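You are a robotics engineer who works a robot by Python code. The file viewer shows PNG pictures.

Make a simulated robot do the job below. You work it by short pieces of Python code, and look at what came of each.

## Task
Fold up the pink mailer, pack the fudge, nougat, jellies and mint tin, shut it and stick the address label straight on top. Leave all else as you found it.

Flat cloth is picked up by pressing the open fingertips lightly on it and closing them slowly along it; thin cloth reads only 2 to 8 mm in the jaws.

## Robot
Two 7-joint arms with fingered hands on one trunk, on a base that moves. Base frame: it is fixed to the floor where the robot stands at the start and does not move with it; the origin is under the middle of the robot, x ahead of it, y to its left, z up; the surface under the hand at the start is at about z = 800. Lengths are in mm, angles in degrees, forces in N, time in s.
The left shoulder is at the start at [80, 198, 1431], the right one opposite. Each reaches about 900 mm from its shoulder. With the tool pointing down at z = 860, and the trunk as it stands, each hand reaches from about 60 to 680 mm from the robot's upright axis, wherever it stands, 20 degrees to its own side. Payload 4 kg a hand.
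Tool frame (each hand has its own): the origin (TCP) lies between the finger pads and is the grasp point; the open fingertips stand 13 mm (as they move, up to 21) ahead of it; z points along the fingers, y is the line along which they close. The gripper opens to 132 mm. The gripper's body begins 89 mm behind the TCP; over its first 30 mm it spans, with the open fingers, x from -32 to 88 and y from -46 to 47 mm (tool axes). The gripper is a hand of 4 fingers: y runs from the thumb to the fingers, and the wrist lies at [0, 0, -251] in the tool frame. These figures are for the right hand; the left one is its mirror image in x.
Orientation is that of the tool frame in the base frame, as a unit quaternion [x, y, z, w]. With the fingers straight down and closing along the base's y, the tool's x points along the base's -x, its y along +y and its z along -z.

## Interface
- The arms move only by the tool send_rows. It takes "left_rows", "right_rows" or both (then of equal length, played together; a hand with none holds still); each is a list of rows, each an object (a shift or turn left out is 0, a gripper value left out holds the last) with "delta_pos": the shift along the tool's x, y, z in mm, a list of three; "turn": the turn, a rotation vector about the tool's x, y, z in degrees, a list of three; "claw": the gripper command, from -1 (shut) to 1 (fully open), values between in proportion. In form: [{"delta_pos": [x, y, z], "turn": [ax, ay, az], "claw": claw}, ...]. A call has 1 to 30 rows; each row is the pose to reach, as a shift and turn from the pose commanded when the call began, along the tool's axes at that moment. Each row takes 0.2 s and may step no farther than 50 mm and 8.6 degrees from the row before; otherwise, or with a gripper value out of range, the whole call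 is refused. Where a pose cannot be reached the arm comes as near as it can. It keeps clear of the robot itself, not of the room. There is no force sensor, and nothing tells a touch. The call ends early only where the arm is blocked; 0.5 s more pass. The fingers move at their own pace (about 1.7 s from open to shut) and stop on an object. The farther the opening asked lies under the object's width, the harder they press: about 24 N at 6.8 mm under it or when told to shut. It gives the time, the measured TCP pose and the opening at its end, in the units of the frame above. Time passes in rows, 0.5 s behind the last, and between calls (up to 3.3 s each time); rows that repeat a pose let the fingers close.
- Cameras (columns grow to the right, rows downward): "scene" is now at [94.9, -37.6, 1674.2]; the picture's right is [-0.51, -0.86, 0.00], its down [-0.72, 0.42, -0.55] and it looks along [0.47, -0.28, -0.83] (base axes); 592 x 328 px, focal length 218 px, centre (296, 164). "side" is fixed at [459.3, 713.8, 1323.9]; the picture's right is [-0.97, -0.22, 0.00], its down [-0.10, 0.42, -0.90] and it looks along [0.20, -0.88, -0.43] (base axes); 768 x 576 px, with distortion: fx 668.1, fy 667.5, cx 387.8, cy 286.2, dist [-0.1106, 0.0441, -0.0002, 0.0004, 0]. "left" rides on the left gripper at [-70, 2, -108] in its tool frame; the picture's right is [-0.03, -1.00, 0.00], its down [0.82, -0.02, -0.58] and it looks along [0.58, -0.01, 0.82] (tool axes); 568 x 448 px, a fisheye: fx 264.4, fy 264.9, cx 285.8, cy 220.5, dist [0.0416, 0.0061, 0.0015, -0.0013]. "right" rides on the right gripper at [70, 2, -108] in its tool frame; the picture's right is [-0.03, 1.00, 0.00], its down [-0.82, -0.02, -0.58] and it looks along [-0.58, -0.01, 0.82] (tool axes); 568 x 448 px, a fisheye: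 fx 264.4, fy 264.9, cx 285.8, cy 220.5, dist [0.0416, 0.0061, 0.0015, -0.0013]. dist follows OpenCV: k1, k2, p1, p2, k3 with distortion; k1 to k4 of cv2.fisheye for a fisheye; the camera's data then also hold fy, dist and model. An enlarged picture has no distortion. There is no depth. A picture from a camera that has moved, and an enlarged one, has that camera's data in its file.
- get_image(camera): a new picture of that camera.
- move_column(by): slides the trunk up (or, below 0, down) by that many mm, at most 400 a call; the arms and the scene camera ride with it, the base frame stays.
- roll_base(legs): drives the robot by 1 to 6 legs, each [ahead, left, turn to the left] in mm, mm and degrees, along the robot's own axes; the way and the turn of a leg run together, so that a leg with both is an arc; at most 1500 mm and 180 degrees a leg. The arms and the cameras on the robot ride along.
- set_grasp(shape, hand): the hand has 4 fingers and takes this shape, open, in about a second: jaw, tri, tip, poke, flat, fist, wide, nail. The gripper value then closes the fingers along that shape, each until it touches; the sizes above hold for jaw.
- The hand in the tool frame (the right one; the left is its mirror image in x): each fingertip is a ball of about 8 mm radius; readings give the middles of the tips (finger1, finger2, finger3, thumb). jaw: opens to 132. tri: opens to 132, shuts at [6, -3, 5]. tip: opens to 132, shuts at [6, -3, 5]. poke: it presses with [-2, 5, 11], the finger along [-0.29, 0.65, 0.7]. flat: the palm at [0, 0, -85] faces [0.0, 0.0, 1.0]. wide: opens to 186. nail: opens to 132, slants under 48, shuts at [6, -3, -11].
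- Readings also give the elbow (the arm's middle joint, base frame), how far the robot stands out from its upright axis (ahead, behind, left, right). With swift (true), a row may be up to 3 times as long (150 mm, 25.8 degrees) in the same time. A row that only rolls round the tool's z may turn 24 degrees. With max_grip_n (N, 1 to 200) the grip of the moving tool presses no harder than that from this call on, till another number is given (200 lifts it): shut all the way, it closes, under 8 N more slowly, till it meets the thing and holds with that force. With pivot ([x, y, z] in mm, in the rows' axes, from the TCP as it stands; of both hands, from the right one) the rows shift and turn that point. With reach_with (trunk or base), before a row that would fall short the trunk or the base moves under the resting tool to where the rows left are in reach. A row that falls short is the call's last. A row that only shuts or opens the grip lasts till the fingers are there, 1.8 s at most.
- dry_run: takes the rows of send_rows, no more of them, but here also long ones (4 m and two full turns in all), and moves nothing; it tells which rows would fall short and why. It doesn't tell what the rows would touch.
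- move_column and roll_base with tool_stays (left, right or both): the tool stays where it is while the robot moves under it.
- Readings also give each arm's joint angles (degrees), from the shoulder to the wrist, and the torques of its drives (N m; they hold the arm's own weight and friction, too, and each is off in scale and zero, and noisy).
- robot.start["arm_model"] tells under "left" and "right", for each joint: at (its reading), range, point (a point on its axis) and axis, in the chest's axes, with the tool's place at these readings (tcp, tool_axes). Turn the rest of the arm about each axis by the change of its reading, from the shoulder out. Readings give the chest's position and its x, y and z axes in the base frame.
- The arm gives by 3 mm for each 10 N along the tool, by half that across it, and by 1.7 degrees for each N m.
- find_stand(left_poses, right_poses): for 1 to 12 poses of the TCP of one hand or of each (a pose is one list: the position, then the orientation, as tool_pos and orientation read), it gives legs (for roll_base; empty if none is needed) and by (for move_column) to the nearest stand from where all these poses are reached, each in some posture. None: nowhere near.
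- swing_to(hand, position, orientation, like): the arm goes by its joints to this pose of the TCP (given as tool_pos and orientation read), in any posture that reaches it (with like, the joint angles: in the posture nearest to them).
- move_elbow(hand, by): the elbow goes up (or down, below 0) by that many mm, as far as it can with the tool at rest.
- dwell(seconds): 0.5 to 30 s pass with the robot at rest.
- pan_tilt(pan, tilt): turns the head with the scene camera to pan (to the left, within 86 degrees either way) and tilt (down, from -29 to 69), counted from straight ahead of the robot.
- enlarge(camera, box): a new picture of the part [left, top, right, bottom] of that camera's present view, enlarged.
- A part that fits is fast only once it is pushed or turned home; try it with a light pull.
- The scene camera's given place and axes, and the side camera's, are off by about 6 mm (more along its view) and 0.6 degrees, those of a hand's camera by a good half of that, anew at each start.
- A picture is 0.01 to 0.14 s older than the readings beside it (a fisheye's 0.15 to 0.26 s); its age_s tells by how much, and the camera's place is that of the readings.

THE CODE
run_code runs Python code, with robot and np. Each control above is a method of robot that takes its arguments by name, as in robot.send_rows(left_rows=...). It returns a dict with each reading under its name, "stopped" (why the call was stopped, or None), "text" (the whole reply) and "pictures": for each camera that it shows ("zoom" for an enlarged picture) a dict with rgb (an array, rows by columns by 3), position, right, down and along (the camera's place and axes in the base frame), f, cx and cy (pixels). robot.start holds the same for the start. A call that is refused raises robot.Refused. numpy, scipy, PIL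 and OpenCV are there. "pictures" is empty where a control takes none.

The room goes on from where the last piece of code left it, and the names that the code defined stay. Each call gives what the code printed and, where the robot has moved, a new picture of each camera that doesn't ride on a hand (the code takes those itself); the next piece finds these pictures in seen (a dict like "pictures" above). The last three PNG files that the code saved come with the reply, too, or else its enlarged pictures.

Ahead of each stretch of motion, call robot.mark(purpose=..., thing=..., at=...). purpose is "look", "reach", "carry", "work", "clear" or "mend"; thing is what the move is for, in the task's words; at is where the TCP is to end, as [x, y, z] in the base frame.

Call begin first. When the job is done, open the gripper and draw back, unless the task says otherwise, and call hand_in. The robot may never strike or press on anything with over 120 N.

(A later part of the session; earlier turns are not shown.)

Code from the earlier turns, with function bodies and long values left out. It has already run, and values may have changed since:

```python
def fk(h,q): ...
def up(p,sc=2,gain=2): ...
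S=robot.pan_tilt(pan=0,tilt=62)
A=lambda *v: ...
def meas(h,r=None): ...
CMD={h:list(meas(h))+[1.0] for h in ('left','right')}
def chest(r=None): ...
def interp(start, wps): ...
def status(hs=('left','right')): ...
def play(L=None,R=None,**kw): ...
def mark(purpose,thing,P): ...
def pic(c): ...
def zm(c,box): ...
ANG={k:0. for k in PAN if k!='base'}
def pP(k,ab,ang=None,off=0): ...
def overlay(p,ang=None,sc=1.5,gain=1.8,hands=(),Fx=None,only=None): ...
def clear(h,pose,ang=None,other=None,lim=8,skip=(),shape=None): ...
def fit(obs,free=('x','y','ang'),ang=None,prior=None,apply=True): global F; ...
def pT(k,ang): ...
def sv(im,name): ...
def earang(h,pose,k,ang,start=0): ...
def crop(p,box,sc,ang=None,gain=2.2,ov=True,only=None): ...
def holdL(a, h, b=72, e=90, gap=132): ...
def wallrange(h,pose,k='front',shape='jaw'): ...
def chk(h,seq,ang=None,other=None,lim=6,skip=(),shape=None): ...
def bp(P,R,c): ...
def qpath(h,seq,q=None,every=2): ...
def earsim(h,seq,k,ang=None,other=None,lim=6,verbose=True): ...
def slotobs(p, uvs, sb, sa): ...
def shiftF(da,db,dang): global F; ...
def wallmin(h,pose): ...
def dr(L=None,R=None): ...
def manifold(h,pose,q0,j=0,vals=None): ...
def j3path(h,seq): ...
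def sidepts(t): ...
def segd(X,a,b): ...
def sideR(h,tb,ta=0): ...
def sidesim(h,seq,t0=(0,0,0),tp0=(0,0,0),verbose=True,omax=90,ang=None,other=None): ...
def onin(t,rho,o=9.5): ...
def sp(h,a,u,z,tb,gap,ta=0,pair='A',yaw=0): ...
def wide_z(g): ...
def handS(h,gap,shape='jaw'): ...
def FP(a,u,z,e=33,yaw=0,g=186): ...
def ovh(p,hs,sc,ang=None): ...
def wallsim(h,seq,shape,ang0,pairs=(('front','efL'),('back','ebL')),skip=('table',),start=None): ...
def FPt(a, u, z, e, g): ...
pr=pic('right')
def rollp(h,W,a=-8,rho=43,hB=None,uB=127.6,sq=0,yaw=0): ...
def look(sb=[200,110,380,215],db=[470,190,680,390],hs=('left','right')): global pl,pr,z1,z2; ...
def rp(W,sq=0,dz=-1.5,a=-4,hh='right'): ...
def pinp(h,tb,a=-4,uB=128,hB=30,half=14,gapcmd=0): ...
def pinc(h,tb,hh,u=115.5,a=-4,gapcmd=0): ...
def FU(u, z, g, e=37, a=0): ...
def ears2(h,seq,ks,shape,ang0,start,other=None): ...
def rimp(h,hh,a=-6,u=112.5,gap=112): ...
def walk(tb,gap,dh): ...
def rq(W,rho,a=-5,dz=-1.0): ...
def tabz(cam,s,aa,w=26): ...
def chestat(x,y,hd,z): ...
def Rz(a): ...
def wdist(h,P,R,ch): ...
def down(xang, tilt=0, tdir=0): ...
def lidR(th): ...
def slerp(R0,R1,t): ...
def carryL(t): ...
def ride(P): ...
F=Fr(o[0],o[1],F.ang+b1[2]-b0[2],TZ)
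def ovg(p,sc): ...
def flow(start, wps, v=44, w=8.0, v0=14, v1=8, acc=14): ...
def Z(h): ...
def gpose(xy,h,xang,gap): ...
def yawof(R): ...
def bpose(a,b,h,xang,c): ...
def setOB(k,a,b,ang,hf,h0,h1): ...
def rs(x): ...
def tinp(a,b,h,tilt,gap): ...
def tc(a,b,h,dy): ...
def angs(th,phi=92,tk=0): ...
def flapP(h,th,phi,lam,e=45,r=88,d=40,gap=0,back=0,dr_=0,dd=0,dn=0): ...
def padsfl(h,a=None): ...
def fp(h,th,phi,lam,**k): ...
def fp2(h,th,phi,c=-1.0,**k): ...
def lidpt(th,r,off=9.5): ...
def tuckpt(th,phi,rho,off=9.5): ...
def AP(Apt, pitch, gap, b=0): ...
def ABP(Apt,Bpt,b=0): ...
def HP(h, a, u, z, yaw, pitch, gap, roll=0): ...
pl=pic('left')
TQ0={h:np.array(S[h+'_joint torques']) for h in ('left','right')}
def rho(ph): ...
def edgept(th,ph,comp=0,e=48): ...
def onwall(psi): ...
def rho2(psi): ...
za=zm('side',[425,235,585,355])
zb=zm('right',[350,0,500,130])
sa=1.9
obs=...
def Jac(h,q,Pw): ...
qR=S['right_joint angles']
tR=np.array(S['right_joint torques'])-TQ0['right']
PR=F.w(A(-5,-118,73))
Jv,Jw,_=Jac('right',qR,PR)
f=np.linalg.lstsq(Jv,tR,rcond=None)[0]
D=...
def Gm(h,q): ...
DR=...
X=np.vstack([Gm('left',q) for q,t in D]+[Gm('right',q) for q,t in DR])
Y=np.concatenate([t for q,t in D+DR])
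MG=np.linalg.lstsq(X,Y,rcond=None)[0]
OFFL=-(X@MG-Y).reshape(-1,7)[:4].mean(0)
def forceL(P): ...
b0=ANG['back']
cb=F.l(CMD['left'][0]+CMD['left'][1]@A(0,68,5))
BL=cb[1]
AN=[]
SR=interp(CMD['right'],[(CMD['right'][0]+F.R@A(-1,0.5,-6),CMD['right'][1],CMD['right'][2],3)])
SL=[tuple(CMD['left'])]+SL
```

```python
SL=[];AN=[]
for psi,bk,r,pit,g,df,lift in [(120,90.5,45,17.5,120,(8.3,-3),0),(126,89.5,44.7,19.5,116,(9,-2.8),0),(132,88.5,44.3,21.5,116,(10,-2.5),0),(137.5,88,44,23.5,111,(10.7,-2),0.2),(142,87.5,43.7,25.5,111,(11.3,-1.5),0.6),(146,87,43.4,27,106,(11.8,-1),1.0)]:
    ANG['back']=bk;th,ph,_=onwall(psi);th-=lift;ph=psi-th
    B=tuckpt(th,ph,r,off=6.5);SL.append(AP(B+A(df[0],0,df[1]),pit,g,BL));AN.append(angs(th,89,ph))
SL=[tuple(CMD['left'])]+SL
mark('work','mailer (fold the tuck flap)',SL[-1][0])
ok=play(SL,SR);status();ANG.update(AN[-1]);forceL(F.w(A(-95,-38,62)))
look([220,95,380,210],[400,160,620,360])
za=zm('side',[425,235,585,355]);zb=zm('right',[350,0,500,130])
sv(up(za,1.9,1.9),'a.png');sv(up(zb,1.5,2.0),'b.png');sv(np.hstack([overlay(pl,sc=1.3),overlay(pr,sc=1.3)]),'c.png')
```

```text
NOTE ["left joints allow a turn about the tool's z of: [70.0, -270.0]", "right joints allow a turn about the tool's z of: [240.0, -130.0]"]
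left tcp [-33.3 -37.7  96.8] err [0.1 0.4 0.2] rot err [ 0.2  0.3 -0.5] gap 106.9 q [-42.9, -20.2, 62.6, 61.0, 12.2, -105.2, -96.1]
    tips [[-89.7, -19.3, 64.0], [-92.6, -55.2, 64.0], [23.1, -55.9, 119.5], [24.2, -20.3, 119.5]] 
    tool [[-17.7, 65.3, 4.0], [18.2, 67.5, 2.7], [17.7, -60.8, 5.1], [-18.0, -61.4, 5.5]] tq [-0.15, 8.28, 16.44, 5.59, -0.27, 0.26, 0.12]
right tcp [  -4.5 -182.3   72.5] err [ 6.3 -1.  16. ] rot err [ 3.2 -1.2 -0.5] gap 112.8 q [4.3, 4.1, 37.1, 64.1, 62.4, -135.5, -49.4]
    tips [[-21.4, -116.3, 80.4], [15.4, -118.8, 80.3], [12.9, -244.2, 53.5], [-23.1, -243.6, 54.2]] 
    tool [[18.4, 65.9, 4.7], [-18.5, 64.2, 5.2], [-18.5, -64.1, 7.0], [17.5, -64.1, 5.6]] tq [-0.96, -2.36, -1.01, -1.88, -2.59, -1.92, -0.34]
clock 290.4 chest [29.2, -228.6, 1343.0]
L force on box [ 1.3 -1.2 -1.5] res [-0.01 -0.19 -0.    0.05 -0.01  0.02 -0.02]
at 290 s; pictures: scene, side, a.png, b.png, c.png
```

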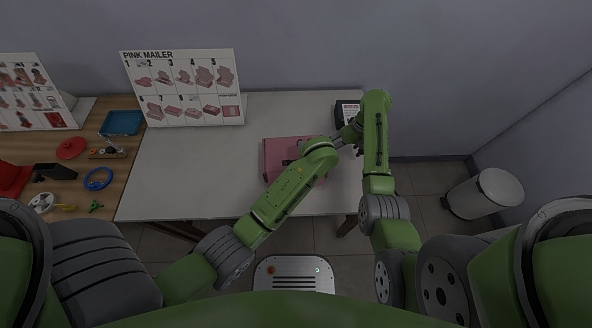

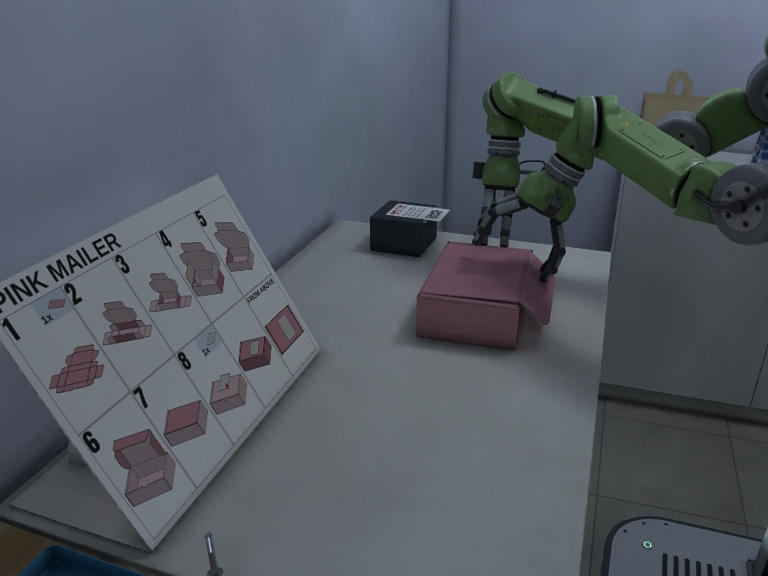

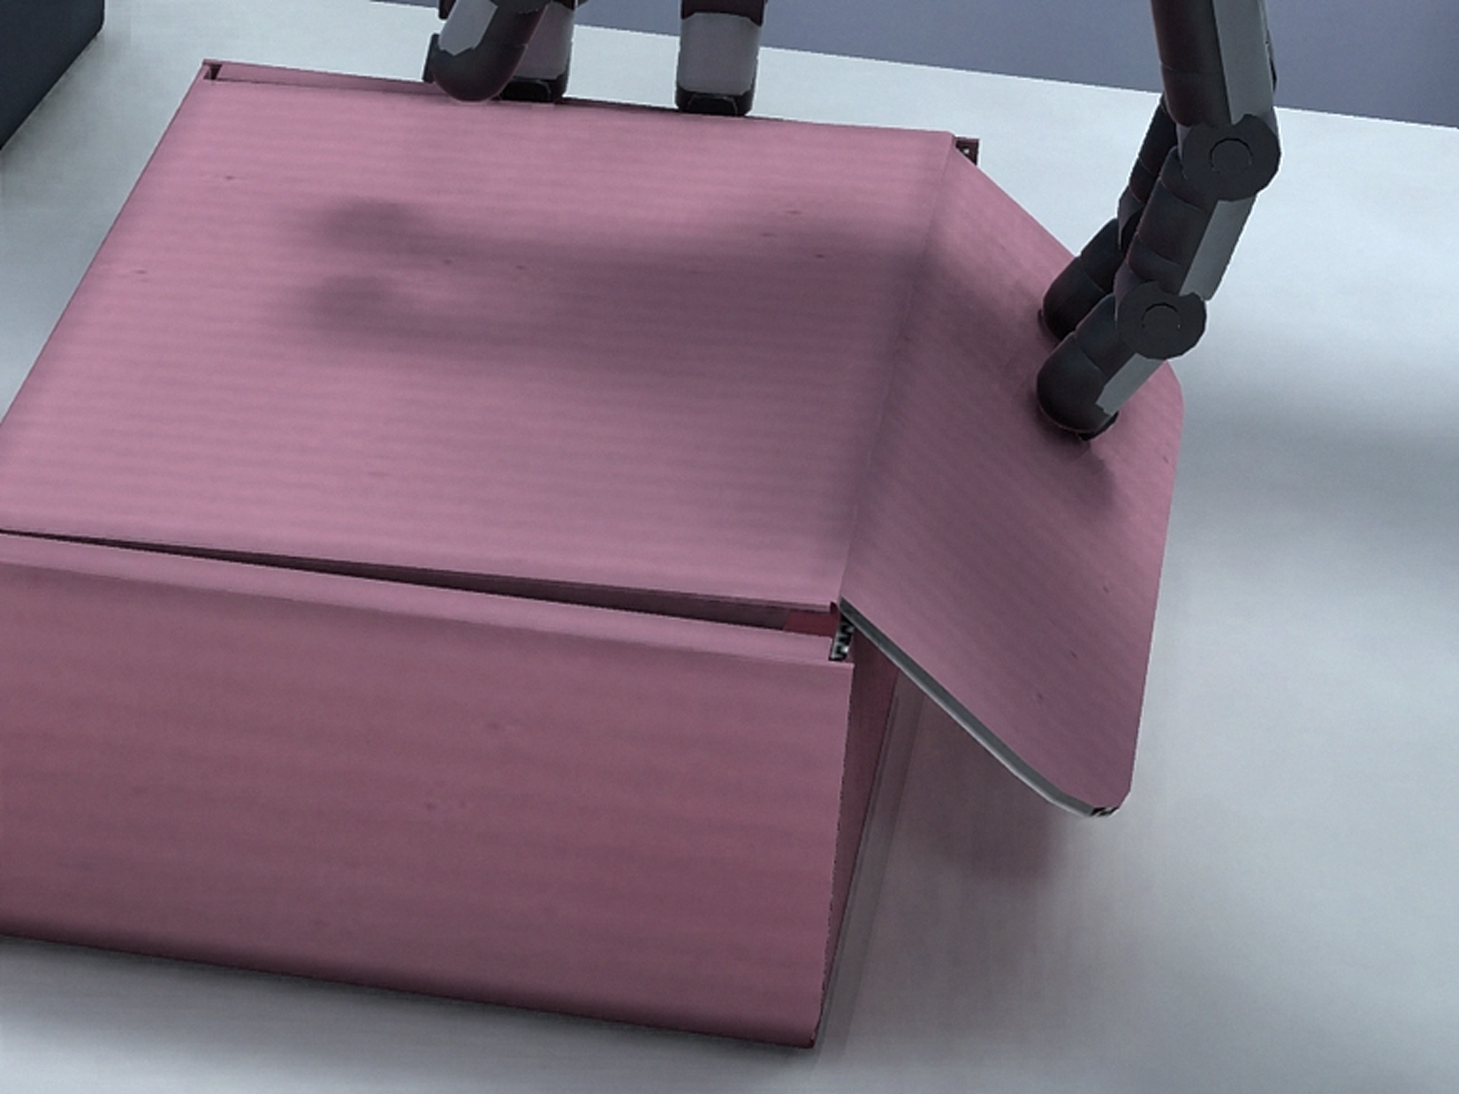

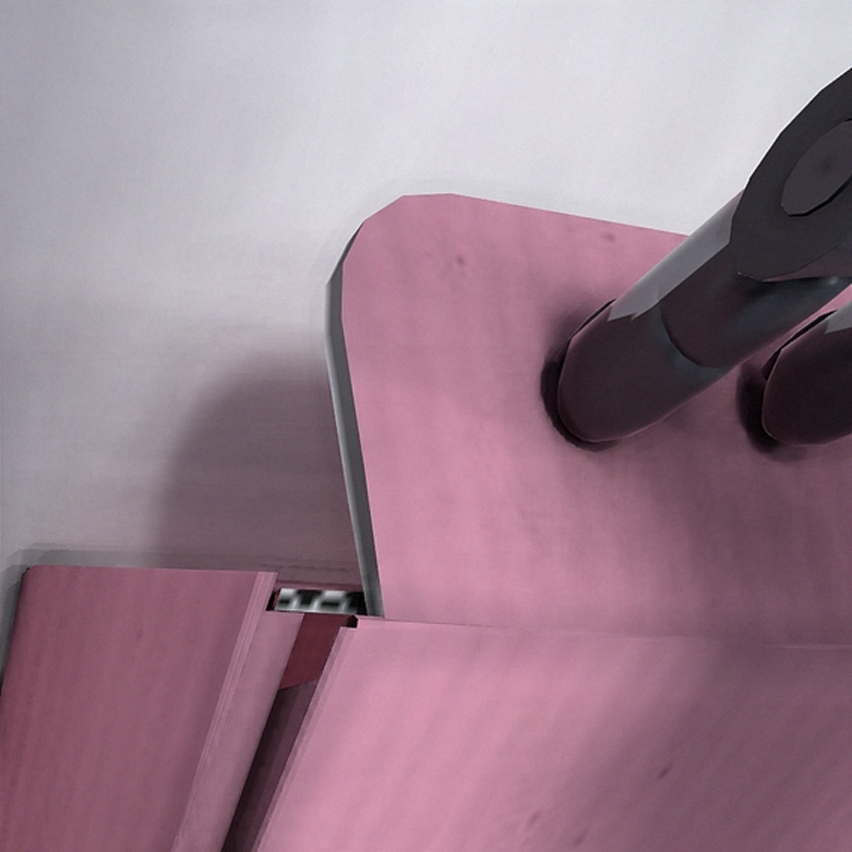

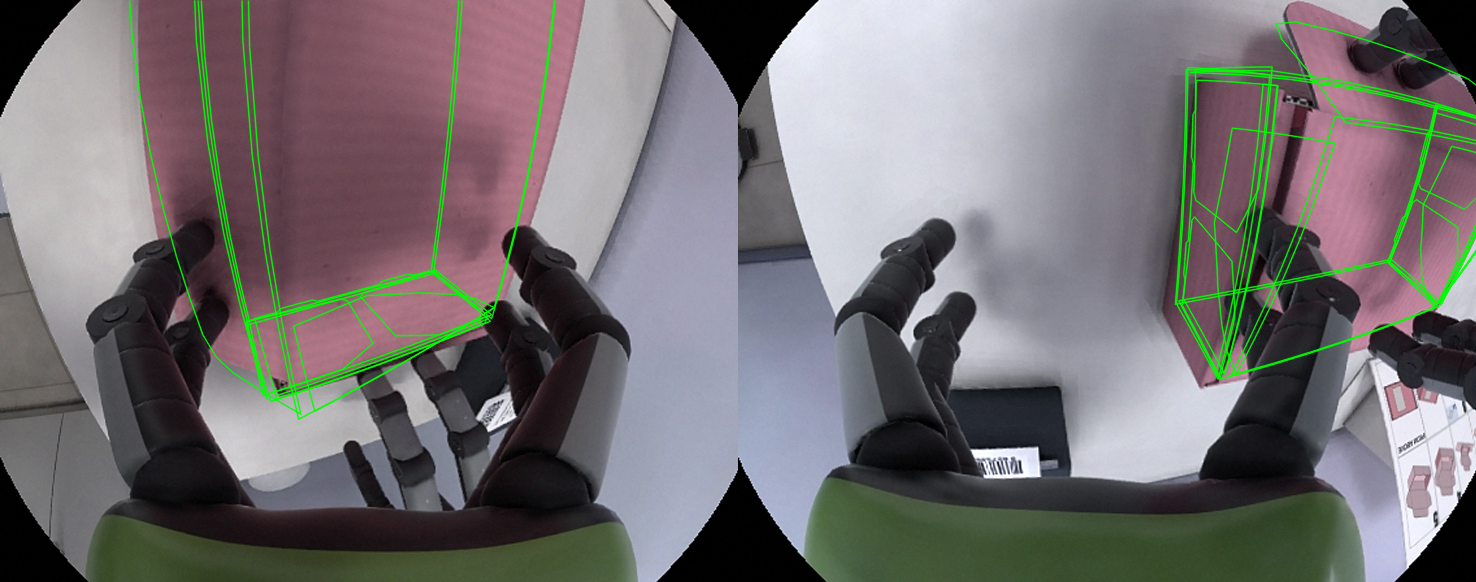

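```python
zd=zm('side',[405,235,565,355]);sv(up(zd,1.9,1.9),'a.png')
obs=[(za,A(815,1046)/sa,'outL',(-77.5,118),3),(za,A(853,664)/sa,'outL',(-77.5,189.5),3),
(za,A(204,61)/sa,'outR',(77.5,-189.5),3),(za,A(978,139)/sa,'outR',(-77.5,-189.5),1.5),
(za,A(840,659)/sa,'front',(-147,115),1.5),
(za,A(841,599)/sa,'tuck',(297.5,102),3),(za,A(834,603)/sa,'lid',(297.5,106.5),3),(za,A(951,133)/sa,'lid',(297.5,-106.5),3),(za,A(1131,792)/sa,'tuck',(362,83),3),(za,A(1184,402)/sa,'tuck',(362,-83),3),
(zb,A(385,618)/1.5,'tuck',(297.5,-102),3),(zb,A(280,590)/1.5,'front',(-147,-115),3),(zb,A(452,194)/1.5,'tuck',(362,-83),3),(zb,A(277,573)/1.5,'outR',(-77.5,-189.5),0),(zb,A(304,614)/1.5,'rimR',(-74,-196),3),(zb,A(27,567)/1.5,'outR',(-77.5,-118),3),
(pr,(A(1204,388)-A(738,0))/1.3,'outR',(77.5,-189.5),3),(pr,(A(1163,310)-A(738,0))/1.3,'outR',(77.5,-118),3)]
ANG.update(lid=88,tuck=40,back=90,front=92)
fit(obs,free=('x','y','ang','back','front','lid','tuck'))
print('theta',ANG['lid']+ANG['back']-90, pP('tuck',[(362,0),(297.5,0)],off=1.5).round(1),pP('front',[(-147,0)],off=3).round(1),pP('lid',[(147.5,0)],off=1.5).round(1))
status()
def tipsT(h='left'):
    T=np.array([F.l(np.array(p)) for p in S[h+'_fingertips']]);Rk,tk=pT('tuck',ANG);X=(T-tk)@Rk
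    print('rho,b,off',np.c_[X[:,0]-297.5,X[:,1],1.5-X[:,2]].round(1).tolist())
try: tipsT()
except Exception as e: print(e,S['left_fingertips'])
sv(overlay(zd,sc=1.9,only=['lid','tuck','front','back','outL','rimL','rimR']),'a.png');sv(overlay(zb,sc=1.5,only=['lid','tuck','front','outR','rimR']),'b.png');sv(np.hstack([overlay(pl,sc=1.3),overlay(pr,sc=1.3)]),'c.png')
```

```text
{'x': 541.2, 'y': -297.7, 'ang': -2.7, 'back': 89.0, 'front': 91.6, 'lid': 89.0, 'tuck': 41.2} resid mm [1.1 1.7 1.  1.7 1.2 1.  0.6 2.  0.8 1.  1.6 0.3 3.4 0.5 1.3 1.  1.3 0.6]
theta 88.02088841544617 [[-122.1    0.    36.9]
 [ -72.2    0.    77.7]] [[-76.1   0.   72. ]] [[77.8  0.  72.5]]
left tcp [-45.2 -41.8  96.8] err [0.  0.4 0.2] rot err [ 0.2  0.4 -0.5] gap 106.9 q [-42.9, -20.2, 62.6, 61.0, 12.2, -105.2, -96.1]
    tips [[-103.0, -28.7, 64.0], [-102.6, -64.7, 64.0], [12.7, -54.9, 119.5], [10.5, -19.3, 119.5]] 
    tool [[-17.7, 65.3, 4.0], [18.2, 67.5, 2.7], [17.7, -60.8, 5.1], [-18.0, -61.4, 5.5]] tq [-0.15, 8.28, 16.44, 5.59, -0.27, 0.26, 0.12]
right tcp [  -3.3 -183.2   72.5] err [ 6.4 -0.4 16. ] rot err [ 3.3 -0.9 -0.5] gap 112.8 q [4.3, 4.1, 37.1, 64.1, 62.4, -135.5, -49.4]
    tips [[-26.1, -119.1, 80.4], [10.8, -118.2, 80.3], [19.7, -243.4, 53.5], [-16.3, -246.0, 54.2]] 
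    tool [[18.4, 65.9, 4.7], [-18.5, 64.2, 5.2], [-18.5, -64.1, 7.0], [17.5, -64.1, 5.6]] tq [-0.96, -2.36, -1.01, -1.88, -2.59, -1.92, -0.34]
clock 290.4 chest [29.2, -228.6, 1343.0]
rho,b,off [[941.6, 336.8, -358.9], [914.7, 340.6, -382.5], [909.0, 212.4, -384.1], [936.3, 210.2, -361.2]]
at 290 s; pictures: a.png, b.png, c.png
```

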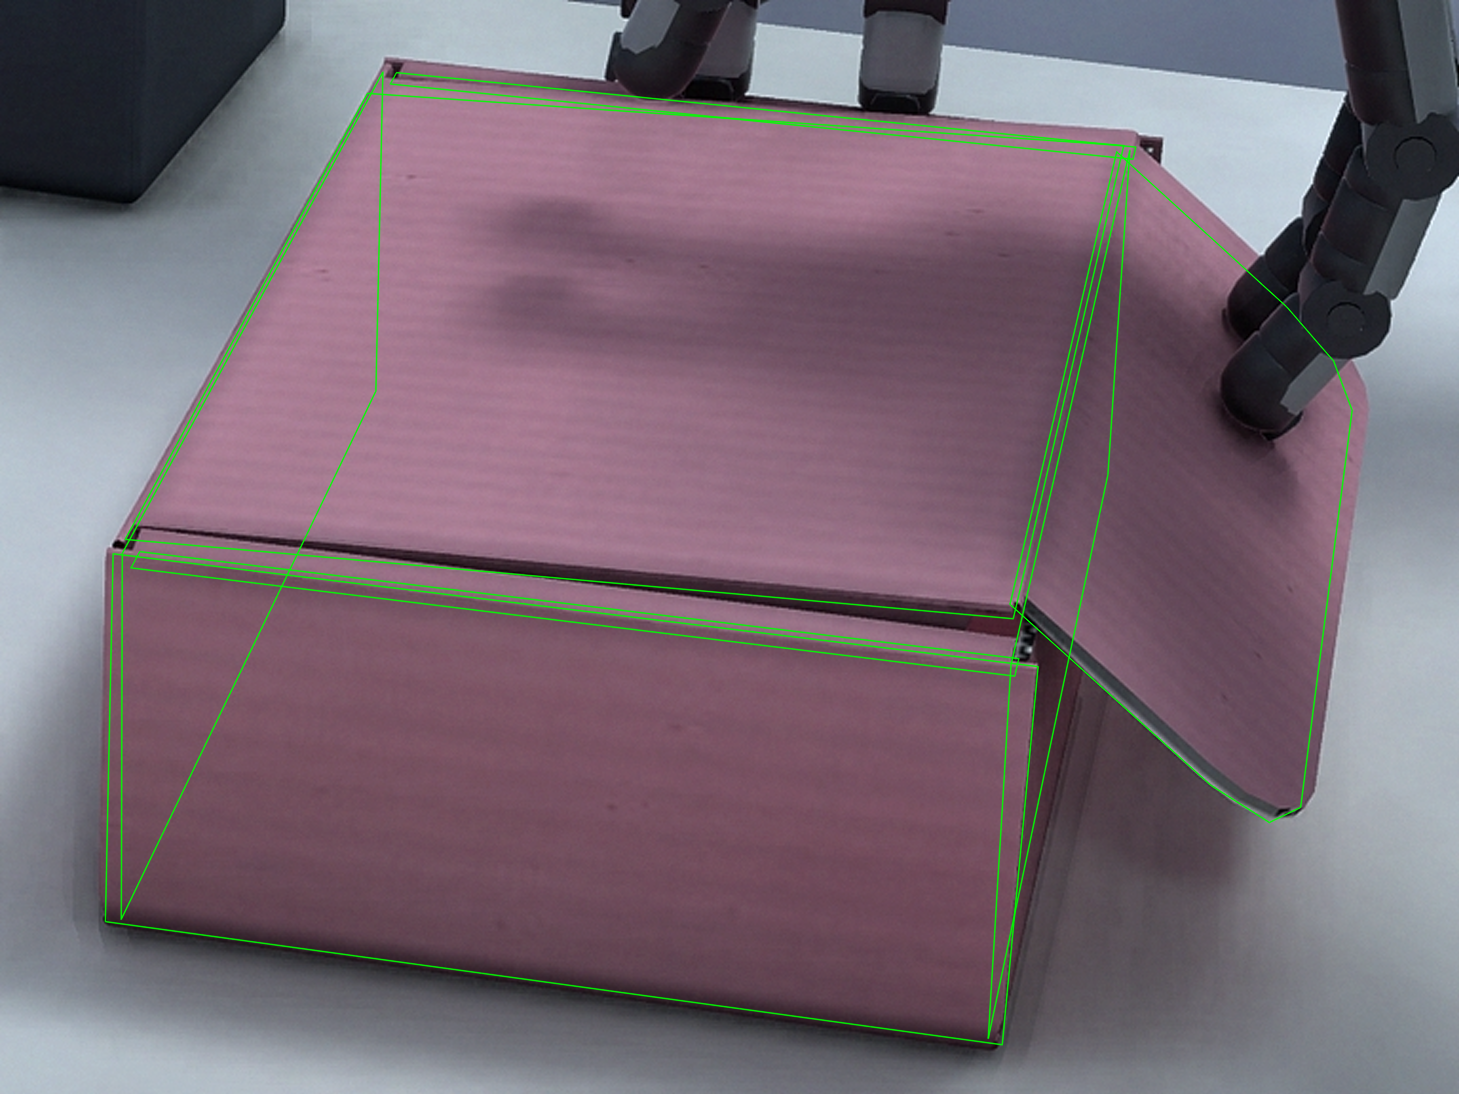

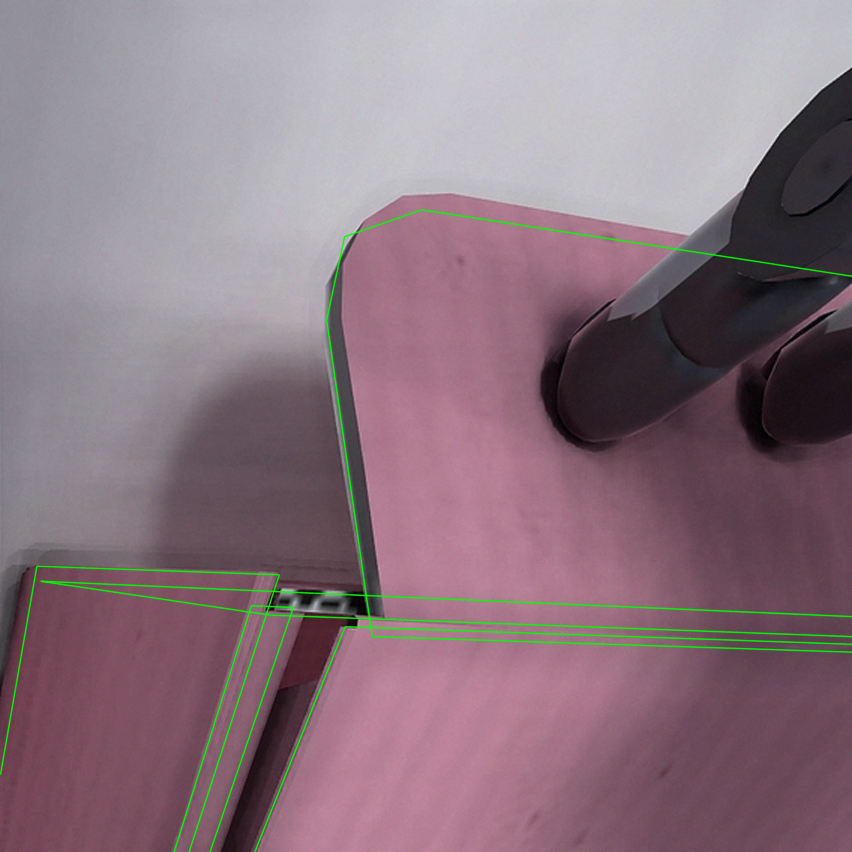

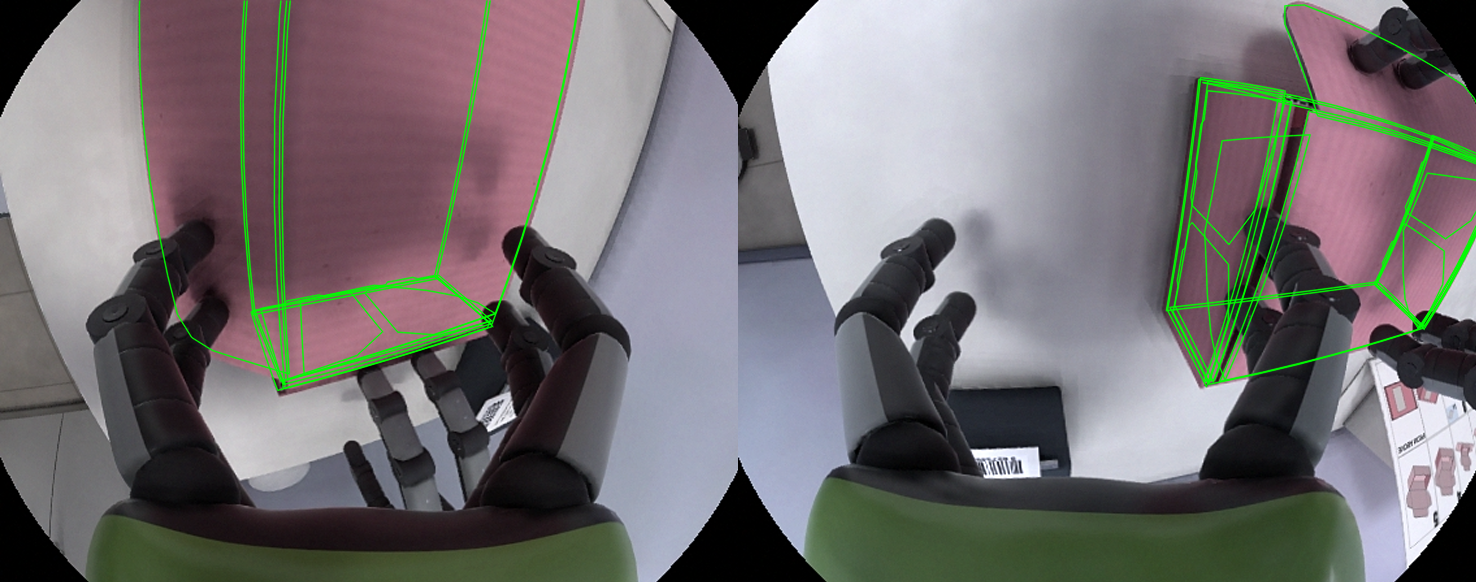

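```python
def tipsB(h='left'):
    P,R=meas(h);T=np.array(S[h+'_fingertips'],float)
    return np.array([F.l(P+R@t) for t in T]) if np.abs(T).max()<150 else np.array([F.l(t) for t in T])
def tipsT(h='left'):
    T=tipsB(h);Rk,tk=pT('tuck',ANG);X=(T-tk)@Rk
    print('rho,b,off',np.c_[X[:,0]-297.5,X[:,1],1.5-X[:,2]][:2].round(1).tolist())
tipsT();print('cmd ball',F.l(CMD['left'][0]+CMD['left'][1]@A(0,61,5)).round(1))
BL=-70;SL=[];AN=[]
for psi,r,pit,g,b,df in [(128,36,25.5,112,-51,(4,-1)),(127,42,23.5,119,-58,(3.5,-1)),(127,48,22,126,-65,(3.5,-1)),(128,52.5,21.5,132,-69,(4,-1)),(131,53.3,21.5,132,BL,(5.5,-1.5)),
                         (136,52.8,22,132,BL,(7,-1.5)),(141,52.2,22.5,132,BL,(8,-1.5)),(146,51.6,23.5,132,BL,(9,-1.5)),(150,51.2,24,132,BL,(9.5,-1.5))]:
    th=87.8 if psi<140 else 87.2
    B=tuckpt(th,psi-th,r,off=8.5);SL.append(AP(B+A(df[0],0,df[1]),pit,g,b));AN.append(angs(th,89,psi-th))
    print(B.round(1),clear('left',AP(B,pit,g,b),AN[-1],other=meas('right')+(CMD['right'][2],),lim=12))
qpath('left',SL);print(dr(SL))
```

```text
rho,b,off [[32.5, -28.7, 8.9], [32.2, -64.7, 8.7]]
cmd ball [-97.  -46.9  64.5]
[-105.7    0.    62.8] {'tuck': (-1.0, '+tip')}
[-110.8    0.    59.8] {'tuck': (-1.0, '+tip')}
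[-115.6    0.    56.1] {'tuck': (-1.0, '+tip')}
[-118.7    0.    52.6] {'tuck': (-1.0, '+tip'), 'hand': (21.3, '-d', '+m')}
[-117.9    0.    49.7] {'tuck': (-1.0, '+tip'), 'hand': (20.1, '-tip', '+d')}
[-114.9    0.    46.2] {'tuck': (-1.0, '+tip'), 'hand': (20.3, '-d', '+m')}
[-111.5    0.    44.6] {'tuck': (-1.0, '+tip'), 'hand': (20.7, '-d', '+m')}
[-108.     0.    41.8] {'tuck': (-1.0, '+tip'), 'hand': (21.1, '-d', '+m')}
[-105.     0.    39.7] {'tuck': (-1.0, '+tip'), 'hand': (21.1, '-m', '+m')}
left q min [ -42.  -19.   57.   54.   13. -105. -103.] max [ -42.  -12.   62.   61.   17. -100. -101.] end [ -42.  -12.   57.   54.   13. -100. -103.] worst 0.0
every row is in reach
at 290 s; pictures: scene, side
```

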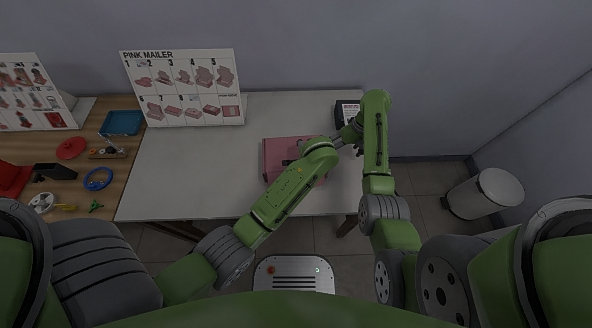

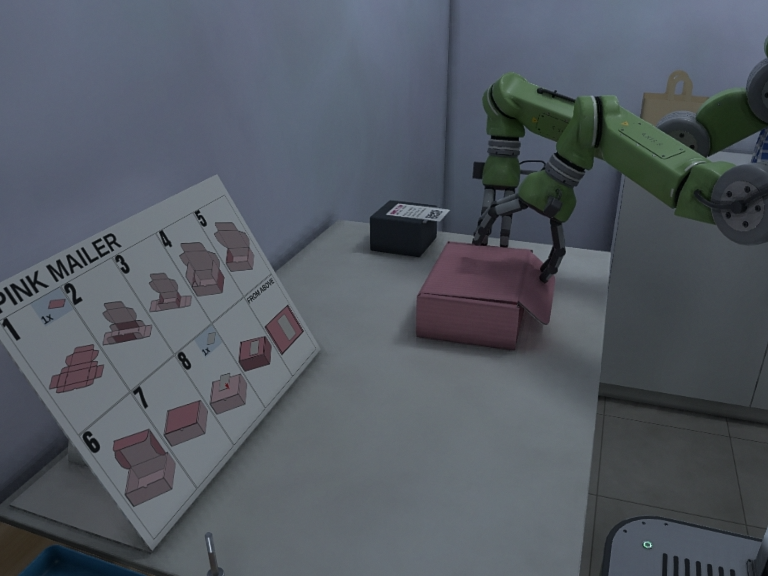

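```python
mark('mend','mailer (regrip the tuck flap on the pads, fold on)',SL[-1][0])
ok=play(SL);status();ANG.update(AN[-1]);forceL(F.w(A(-100,-70,40)))
def look2(sb=[405,225,565,345]):
    global zd,zb,pl,pr
    zd=zm('side',sb);zb=zm('right',[350,0,500,130]);pl=pic('left');pr=pic('right');show2()
def show2():
    sv(overlay(zd,sc=1.9,only=['lid','tuck','front','back','outL','rimR']),'a.png');sv(overlay(zb,sc=1.5,only=['lid','tuck','front','outR']),'b.png');sv(np.hstack([overlay(pl,sc=1.3,only=['lid','tuck','front','outR']),overlay(pr,sc=1.3,only=['lid','tuck','front','outR'])]),'c.png')
look2()
```

```text
NOTE ["left joints allow a turn about the tool's z of: [70.0, -270.0]"]
left tcp [-34.3 -71.4  73.9] err [-4.3 -1.4  1. ] rot err [ 0.1  1.2 -0.3] gap 132.1 q [-41.8, -11.8, 57.8, 53.8, 15.0, -101.2, -102.8]
    tips [[-105.8, -53.3, 39.9], [-105.3, -89.0, 40.5], [35.3, -89.7, 99.0], [36.5, -53.7, 98.7]] 
    tool [[-17.6, 79.2, 3.6], [18.1, 78.3, 3.2], [17.9, -74.0, 3.9], [-18.1, -74.8, 4.6]] tq [4.54, 10.79, 17.4, 5.86, -1.3, 0.49, -0.03]
right tcp [  -4.5 -182.7   72. ] err [ 5.1  0.1 15.5] rot err [ 3.2 -0.7 -0.9] gap 111.3 q [4.2, 4.2, 37.1, 63.9, 62.3, -135.4, -49.0]
    tips [[-26.5, -119.5, 79.9], [9.3, -119.1, 79.2], [17.9, -243.0, 53.0], [-18.0, -245.4, 53.9]] 
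    tool [[18.1, 64.7, 4.4], [-17.6, 62.8, 5.3], [-18.5, -64.1, 7.0], [17.5, -64.1, 5.6]] tq [-0.15, -1.67, -0.93, -1.89, -3.39, -2.54, -0.58]
clock 292.9 chest [28.2, -227.1, 1341.3]
L force on box [10.4 -0.2 -5.1] res [-1.64 -0.11 -0.46  0.01 -0.7   0.01  0.06]
at 293 s; pictures: scene, side, a.png, b.png, c.png
```

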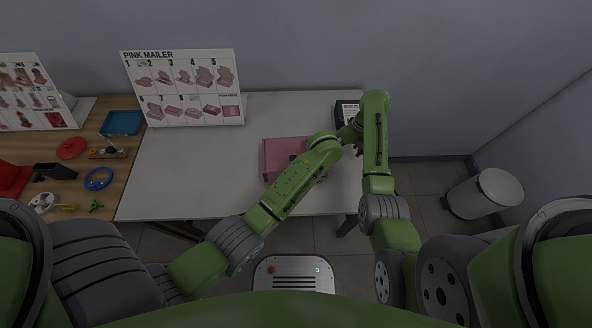

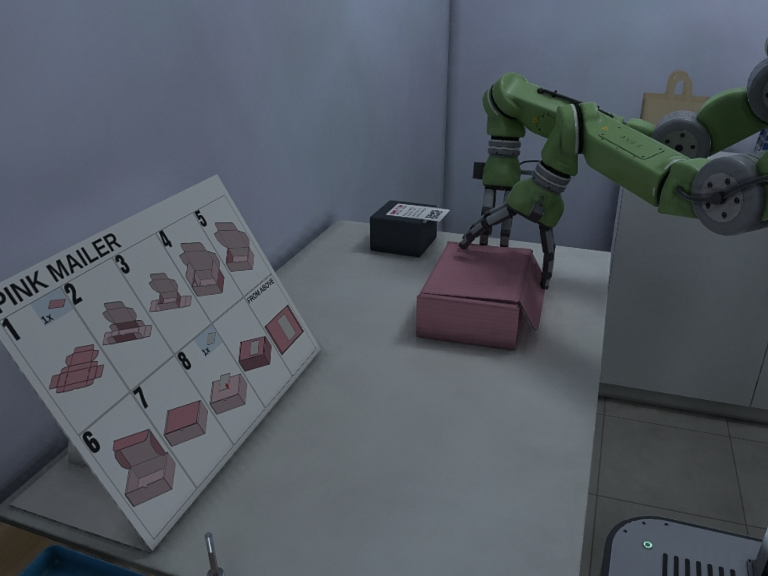

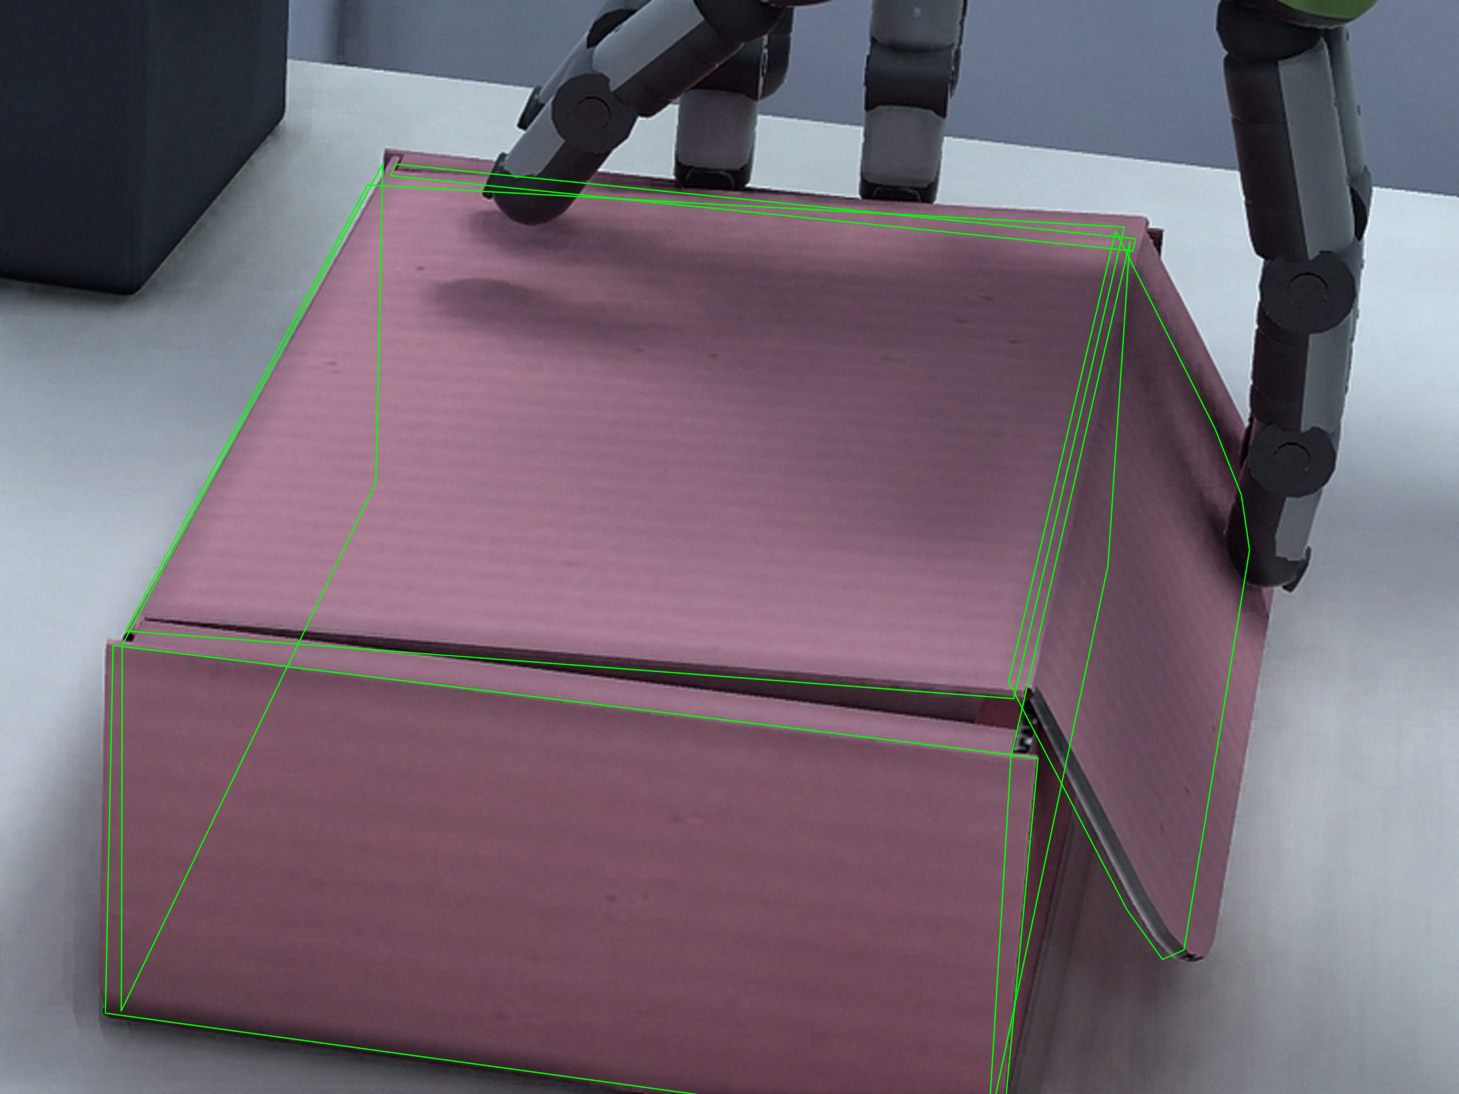

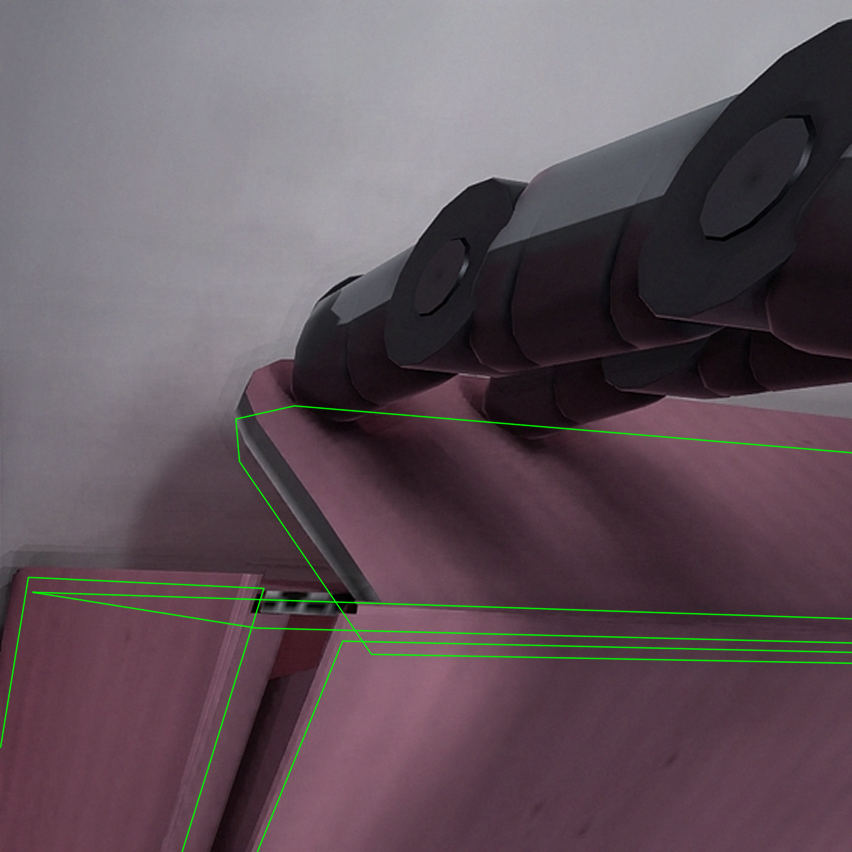

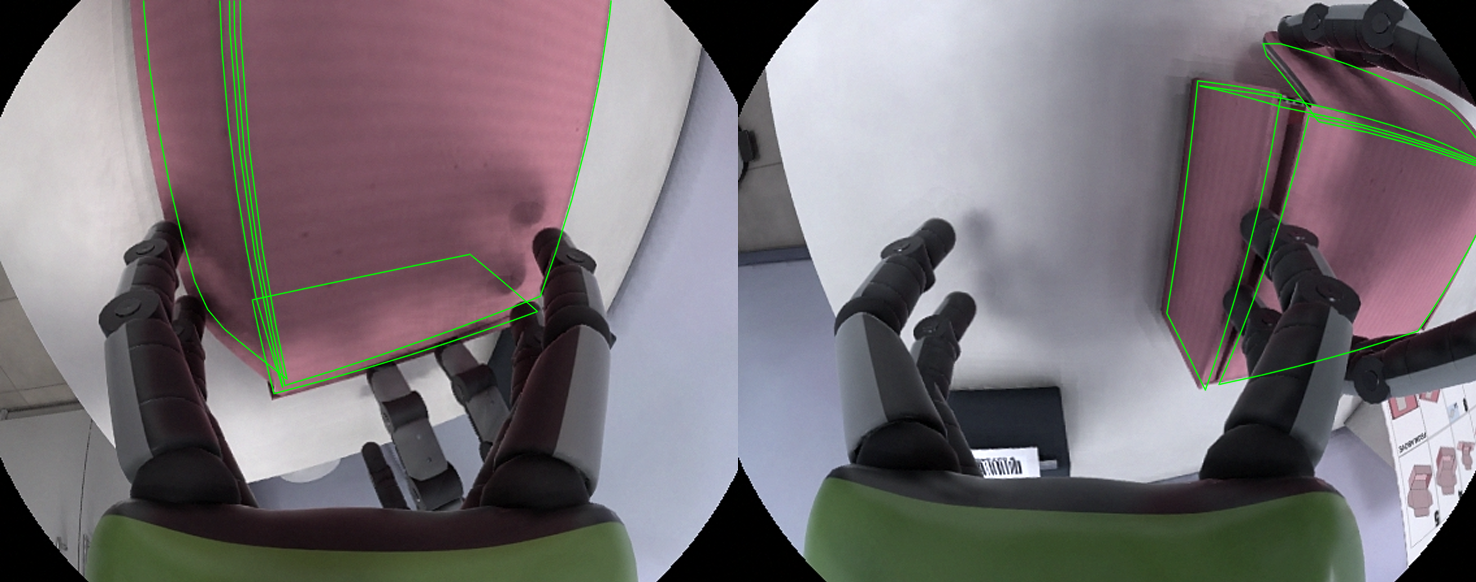

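```python
obs=[(zd,A(105,1016)/sa,'outL',(77.5,118),3),(zd,A(107,641)/sa,'outL',(77.5,189.5),3),(zd,A(1038,758)/sa,'outL',(-77.5,189.5),3),
(zd,A(385,151)/sa,'outR',(77.5,-189.5),3),(zd,A(1163,231)/sa,'outR',(-77.5,-189.5),1.5),(zd,A(1023,752)/sa,'front',(-147,115),1.5),(zd,A(128,637)/sa,'back',(147.5,115),1.5),
(zd,A(1032,688)/sa,'tuck',(297.5,102),3),(zd,A(1146,219)/sa,'lid',(297.5,-106.5),3),(zd,A(1213,942)/sa,'tuck',(362,83),3),
(zb,A(378,603)/1.5,'tuck',(297.5,-102),3),(zb,A(262,593)/1.5,'front',(-147,-115),3),(zb,A(264,575)/1.5,'outR',(-77.5,-189.5),0),(zb,A(18,569)/1.5,'outR',(-77.5,-118),3),(zb,A(290,359)/1.5,'tuck',(362,-83),3)]
fit(obs,free=('x','y','ang','back','front','lid','tuck'))
print('theta',ANG['lid']+ANG['back']-90, pP('tuck',[(362,0),(297.5,0)],off=1.5).round(1),pP('front',[(-147,0)],off=3).round(1),pP('lid',[(147.5,0)],off=1.5).round(1));tipsT()
print('ball',tipsB()[:2].round(1).tolist(),'cmd',F.l(CMD['left'][0]+CMD['left'][1]@A(0,74,5)).round(1))
```

```text
{'x': 540.6, 'y': -299.6, 'ang': -3.0, 'back': 90.5, 'front': 91.6, 'lid': 87.6, 'tuck': 62.1} resid mm [0.3 1.2 0.8 1.1 0.2 0.6 0.4 0.9 1.1 2.1 0.2 0.8 1.1 2.2 2.2]
theta 88.04175500121852 [[-106.2    0.    21.7]
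 [ -74.     0.    77.6]] [[-76.   0.  72.]] [[75.9  0.  72.5]]
rho,b,off [[48.1, -52.0, 7.9], [47.2, -87.7, 7.6]]
ball [[-104.9, -52.0, 39.9], [-104.2, -87.7, 40.5]] cmd [-94.5 -68.7  38.2]
at 293 s; pictures: none, as the robot has not moved
```

```python
BL=-68.7;SL=[];AN=[]
for th,psi,bk,r,pit,df in [(87,153,90,47.5,24.5,(11.5,-1)),(84.5,154.5,89,47.4,25,(13,0.5)),(80.5,154.5,88,47.4,26,(14,1.5)),(76,154.5,87,47.4,27,(14.5,2)),(71.5,155,87,47.4,28,(15,2)),
                           (67,156,87,47.4,29,(15,2)),(63.5,158.5,87,47.1,30,(15,2)),(62.3,161.5,87,46.8,30,(15,1.5)),(62,164,87,46.5,30,(15,1))]:
    ANG['back']=bk;B=tuckpt(th,psi-th,r,off=7.8);SL.append(AP(B+A(df[0],0,df[1]),pit,132,BL));AN.append(angs(th,89,psi-th))
    print(B.round(1),tuckpt(th,psi-th,64.5,off=0).round(1),clear('left',SL[-1],AN[-1],other=meas('right')+(CMD['right'][2],),lim=12,skip=('tuck',)))
qpath('left',SL);print(dr(SL))
```

```text
[-101.8    0.    41.6] [-102.6    0.    22.9] {'front': (5.4, '+tip'), 'hand': (22.7, '-m', '+m')}
[-99.    0.   47.4] [-99.3   0.   28.6] {'front': (1.3, '+tip')}
[-96.4   0.   57.8] [-96.7   0.   39. ] {'front': (-1.9, '+tip')}
[-92.8   0.   69.3] [-93.1   0.   50.5] {'front': (-5.7, '+tip'), 'lid': (11.9, '+m')}
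[-89.1   0.   80.3] [-89.3   0.   61.5] {'front': (2.4, '+tip'), 'lid': (11.6, '+m')}
[-84.3   0.   90.9] [-84.1   0.   72.1] {'lid': (11.5, '+m')}
[-78.5   0.   98.4] [-77.7   0.   79.3] {'lid': (10.5, '+m')}
[-74.8   0.  100.2] [-73.1   0.   81. ] {'lid': (8.4, '+m')}
[-72.5   0.  100.3] [-70.    0.   80.8] {'lid': (6.6, '+m'), 'flR': (11.4, '+tip')}
left q min [ -42.  -11.   57.   54.   12. -105. -104.] max [ -41.  -10.   62.   57.   13. -100. -103.] end [ -41.  -10.   61.   56.   12. -104. -104.] worst 0.0
every row is in reach
at 293 s; pictures: scene, side
```

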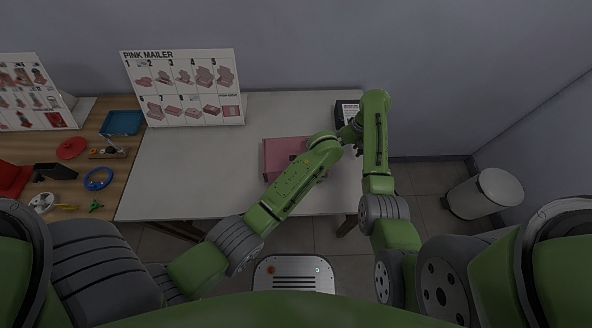

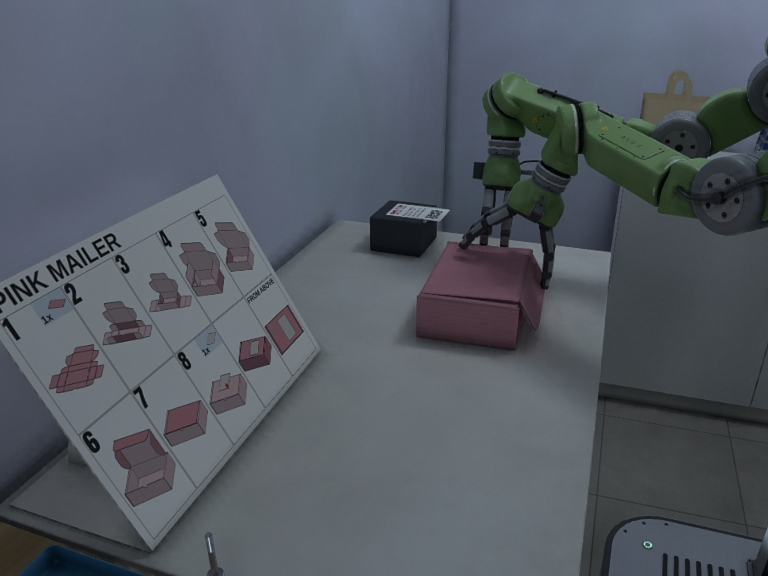

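```python
mark('work','mailer (lift the lid by the tuck flap, fold the tuck past square)',SL[-1][0])
ok=play(SL[:4]);status();ANG.update(AN[3]);forceL(F.w(A(-88,-70,65)));tipsT();look2([405,215,565,335])
```

```text
NOTE ["left joints allow a turn about the tool's z of: [70.0, -270.0]"]
left tcp [-23.3 -68.3 108.6] err [-8.7  0.4 -0.7] rot err [-0.3  1.5 -0.1] gap 132.1 q [-41.6, -12.7, 61.0, 56.0, 14.6, -104.0, -102.8]
    tips [[-87.2, -50.2, 72.8], [-87.4, -87.0, 72.3], [45.1, -86.2, 137.0], [45.3, -50.2, 134.8]] 
    tool [[-18.1, 73.1, 4.7], [18.6, 73.5, 5.3], [17.9, -74.0, 3.9], [-18.1, -73.2, 5.8]] tq [6.77, 13.97, 20.71, 6.9, -2.0, 0.49, -0.01]
right tcp [  -2.2 -181.    73.9] err [ 5.7  0.  17.4] rot err [ 3.2 -1.  -1.1] gap 112.8 q [4.2, 4.0, 37.1, 64.2, 62.1, -135.2, -49.0]
    tips [[-24.4, -117.9, 81.7], [12.1, -116.2, 80.6], [20.5, -241.2, 55.1], [-15.4, -243.7, 55.7]] 
    tool [[18.1, 64.7, 4.4], [-18.4, 63.8, 6.1], [-18.5, -64.1, 7.0], [17.5, -64.1, 5.6]] tq [-0.38, -2.7, -1.01, -1.82, -3.27, -2.63, -0.7]
clock 294.2 chest [27.1, -228.7, 1342.3]
L force on box [14.5  0.6 -1.8] res [-2.38 -0.84 -1.47  0.44 -1.03  0.08 -0.01]
rho,b,off [[41.8, -50.2, 4.3], [42.4, -87.0, 4.2]]
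at 294 s; pictures: scene, side, a.png, b.png, c.png
```

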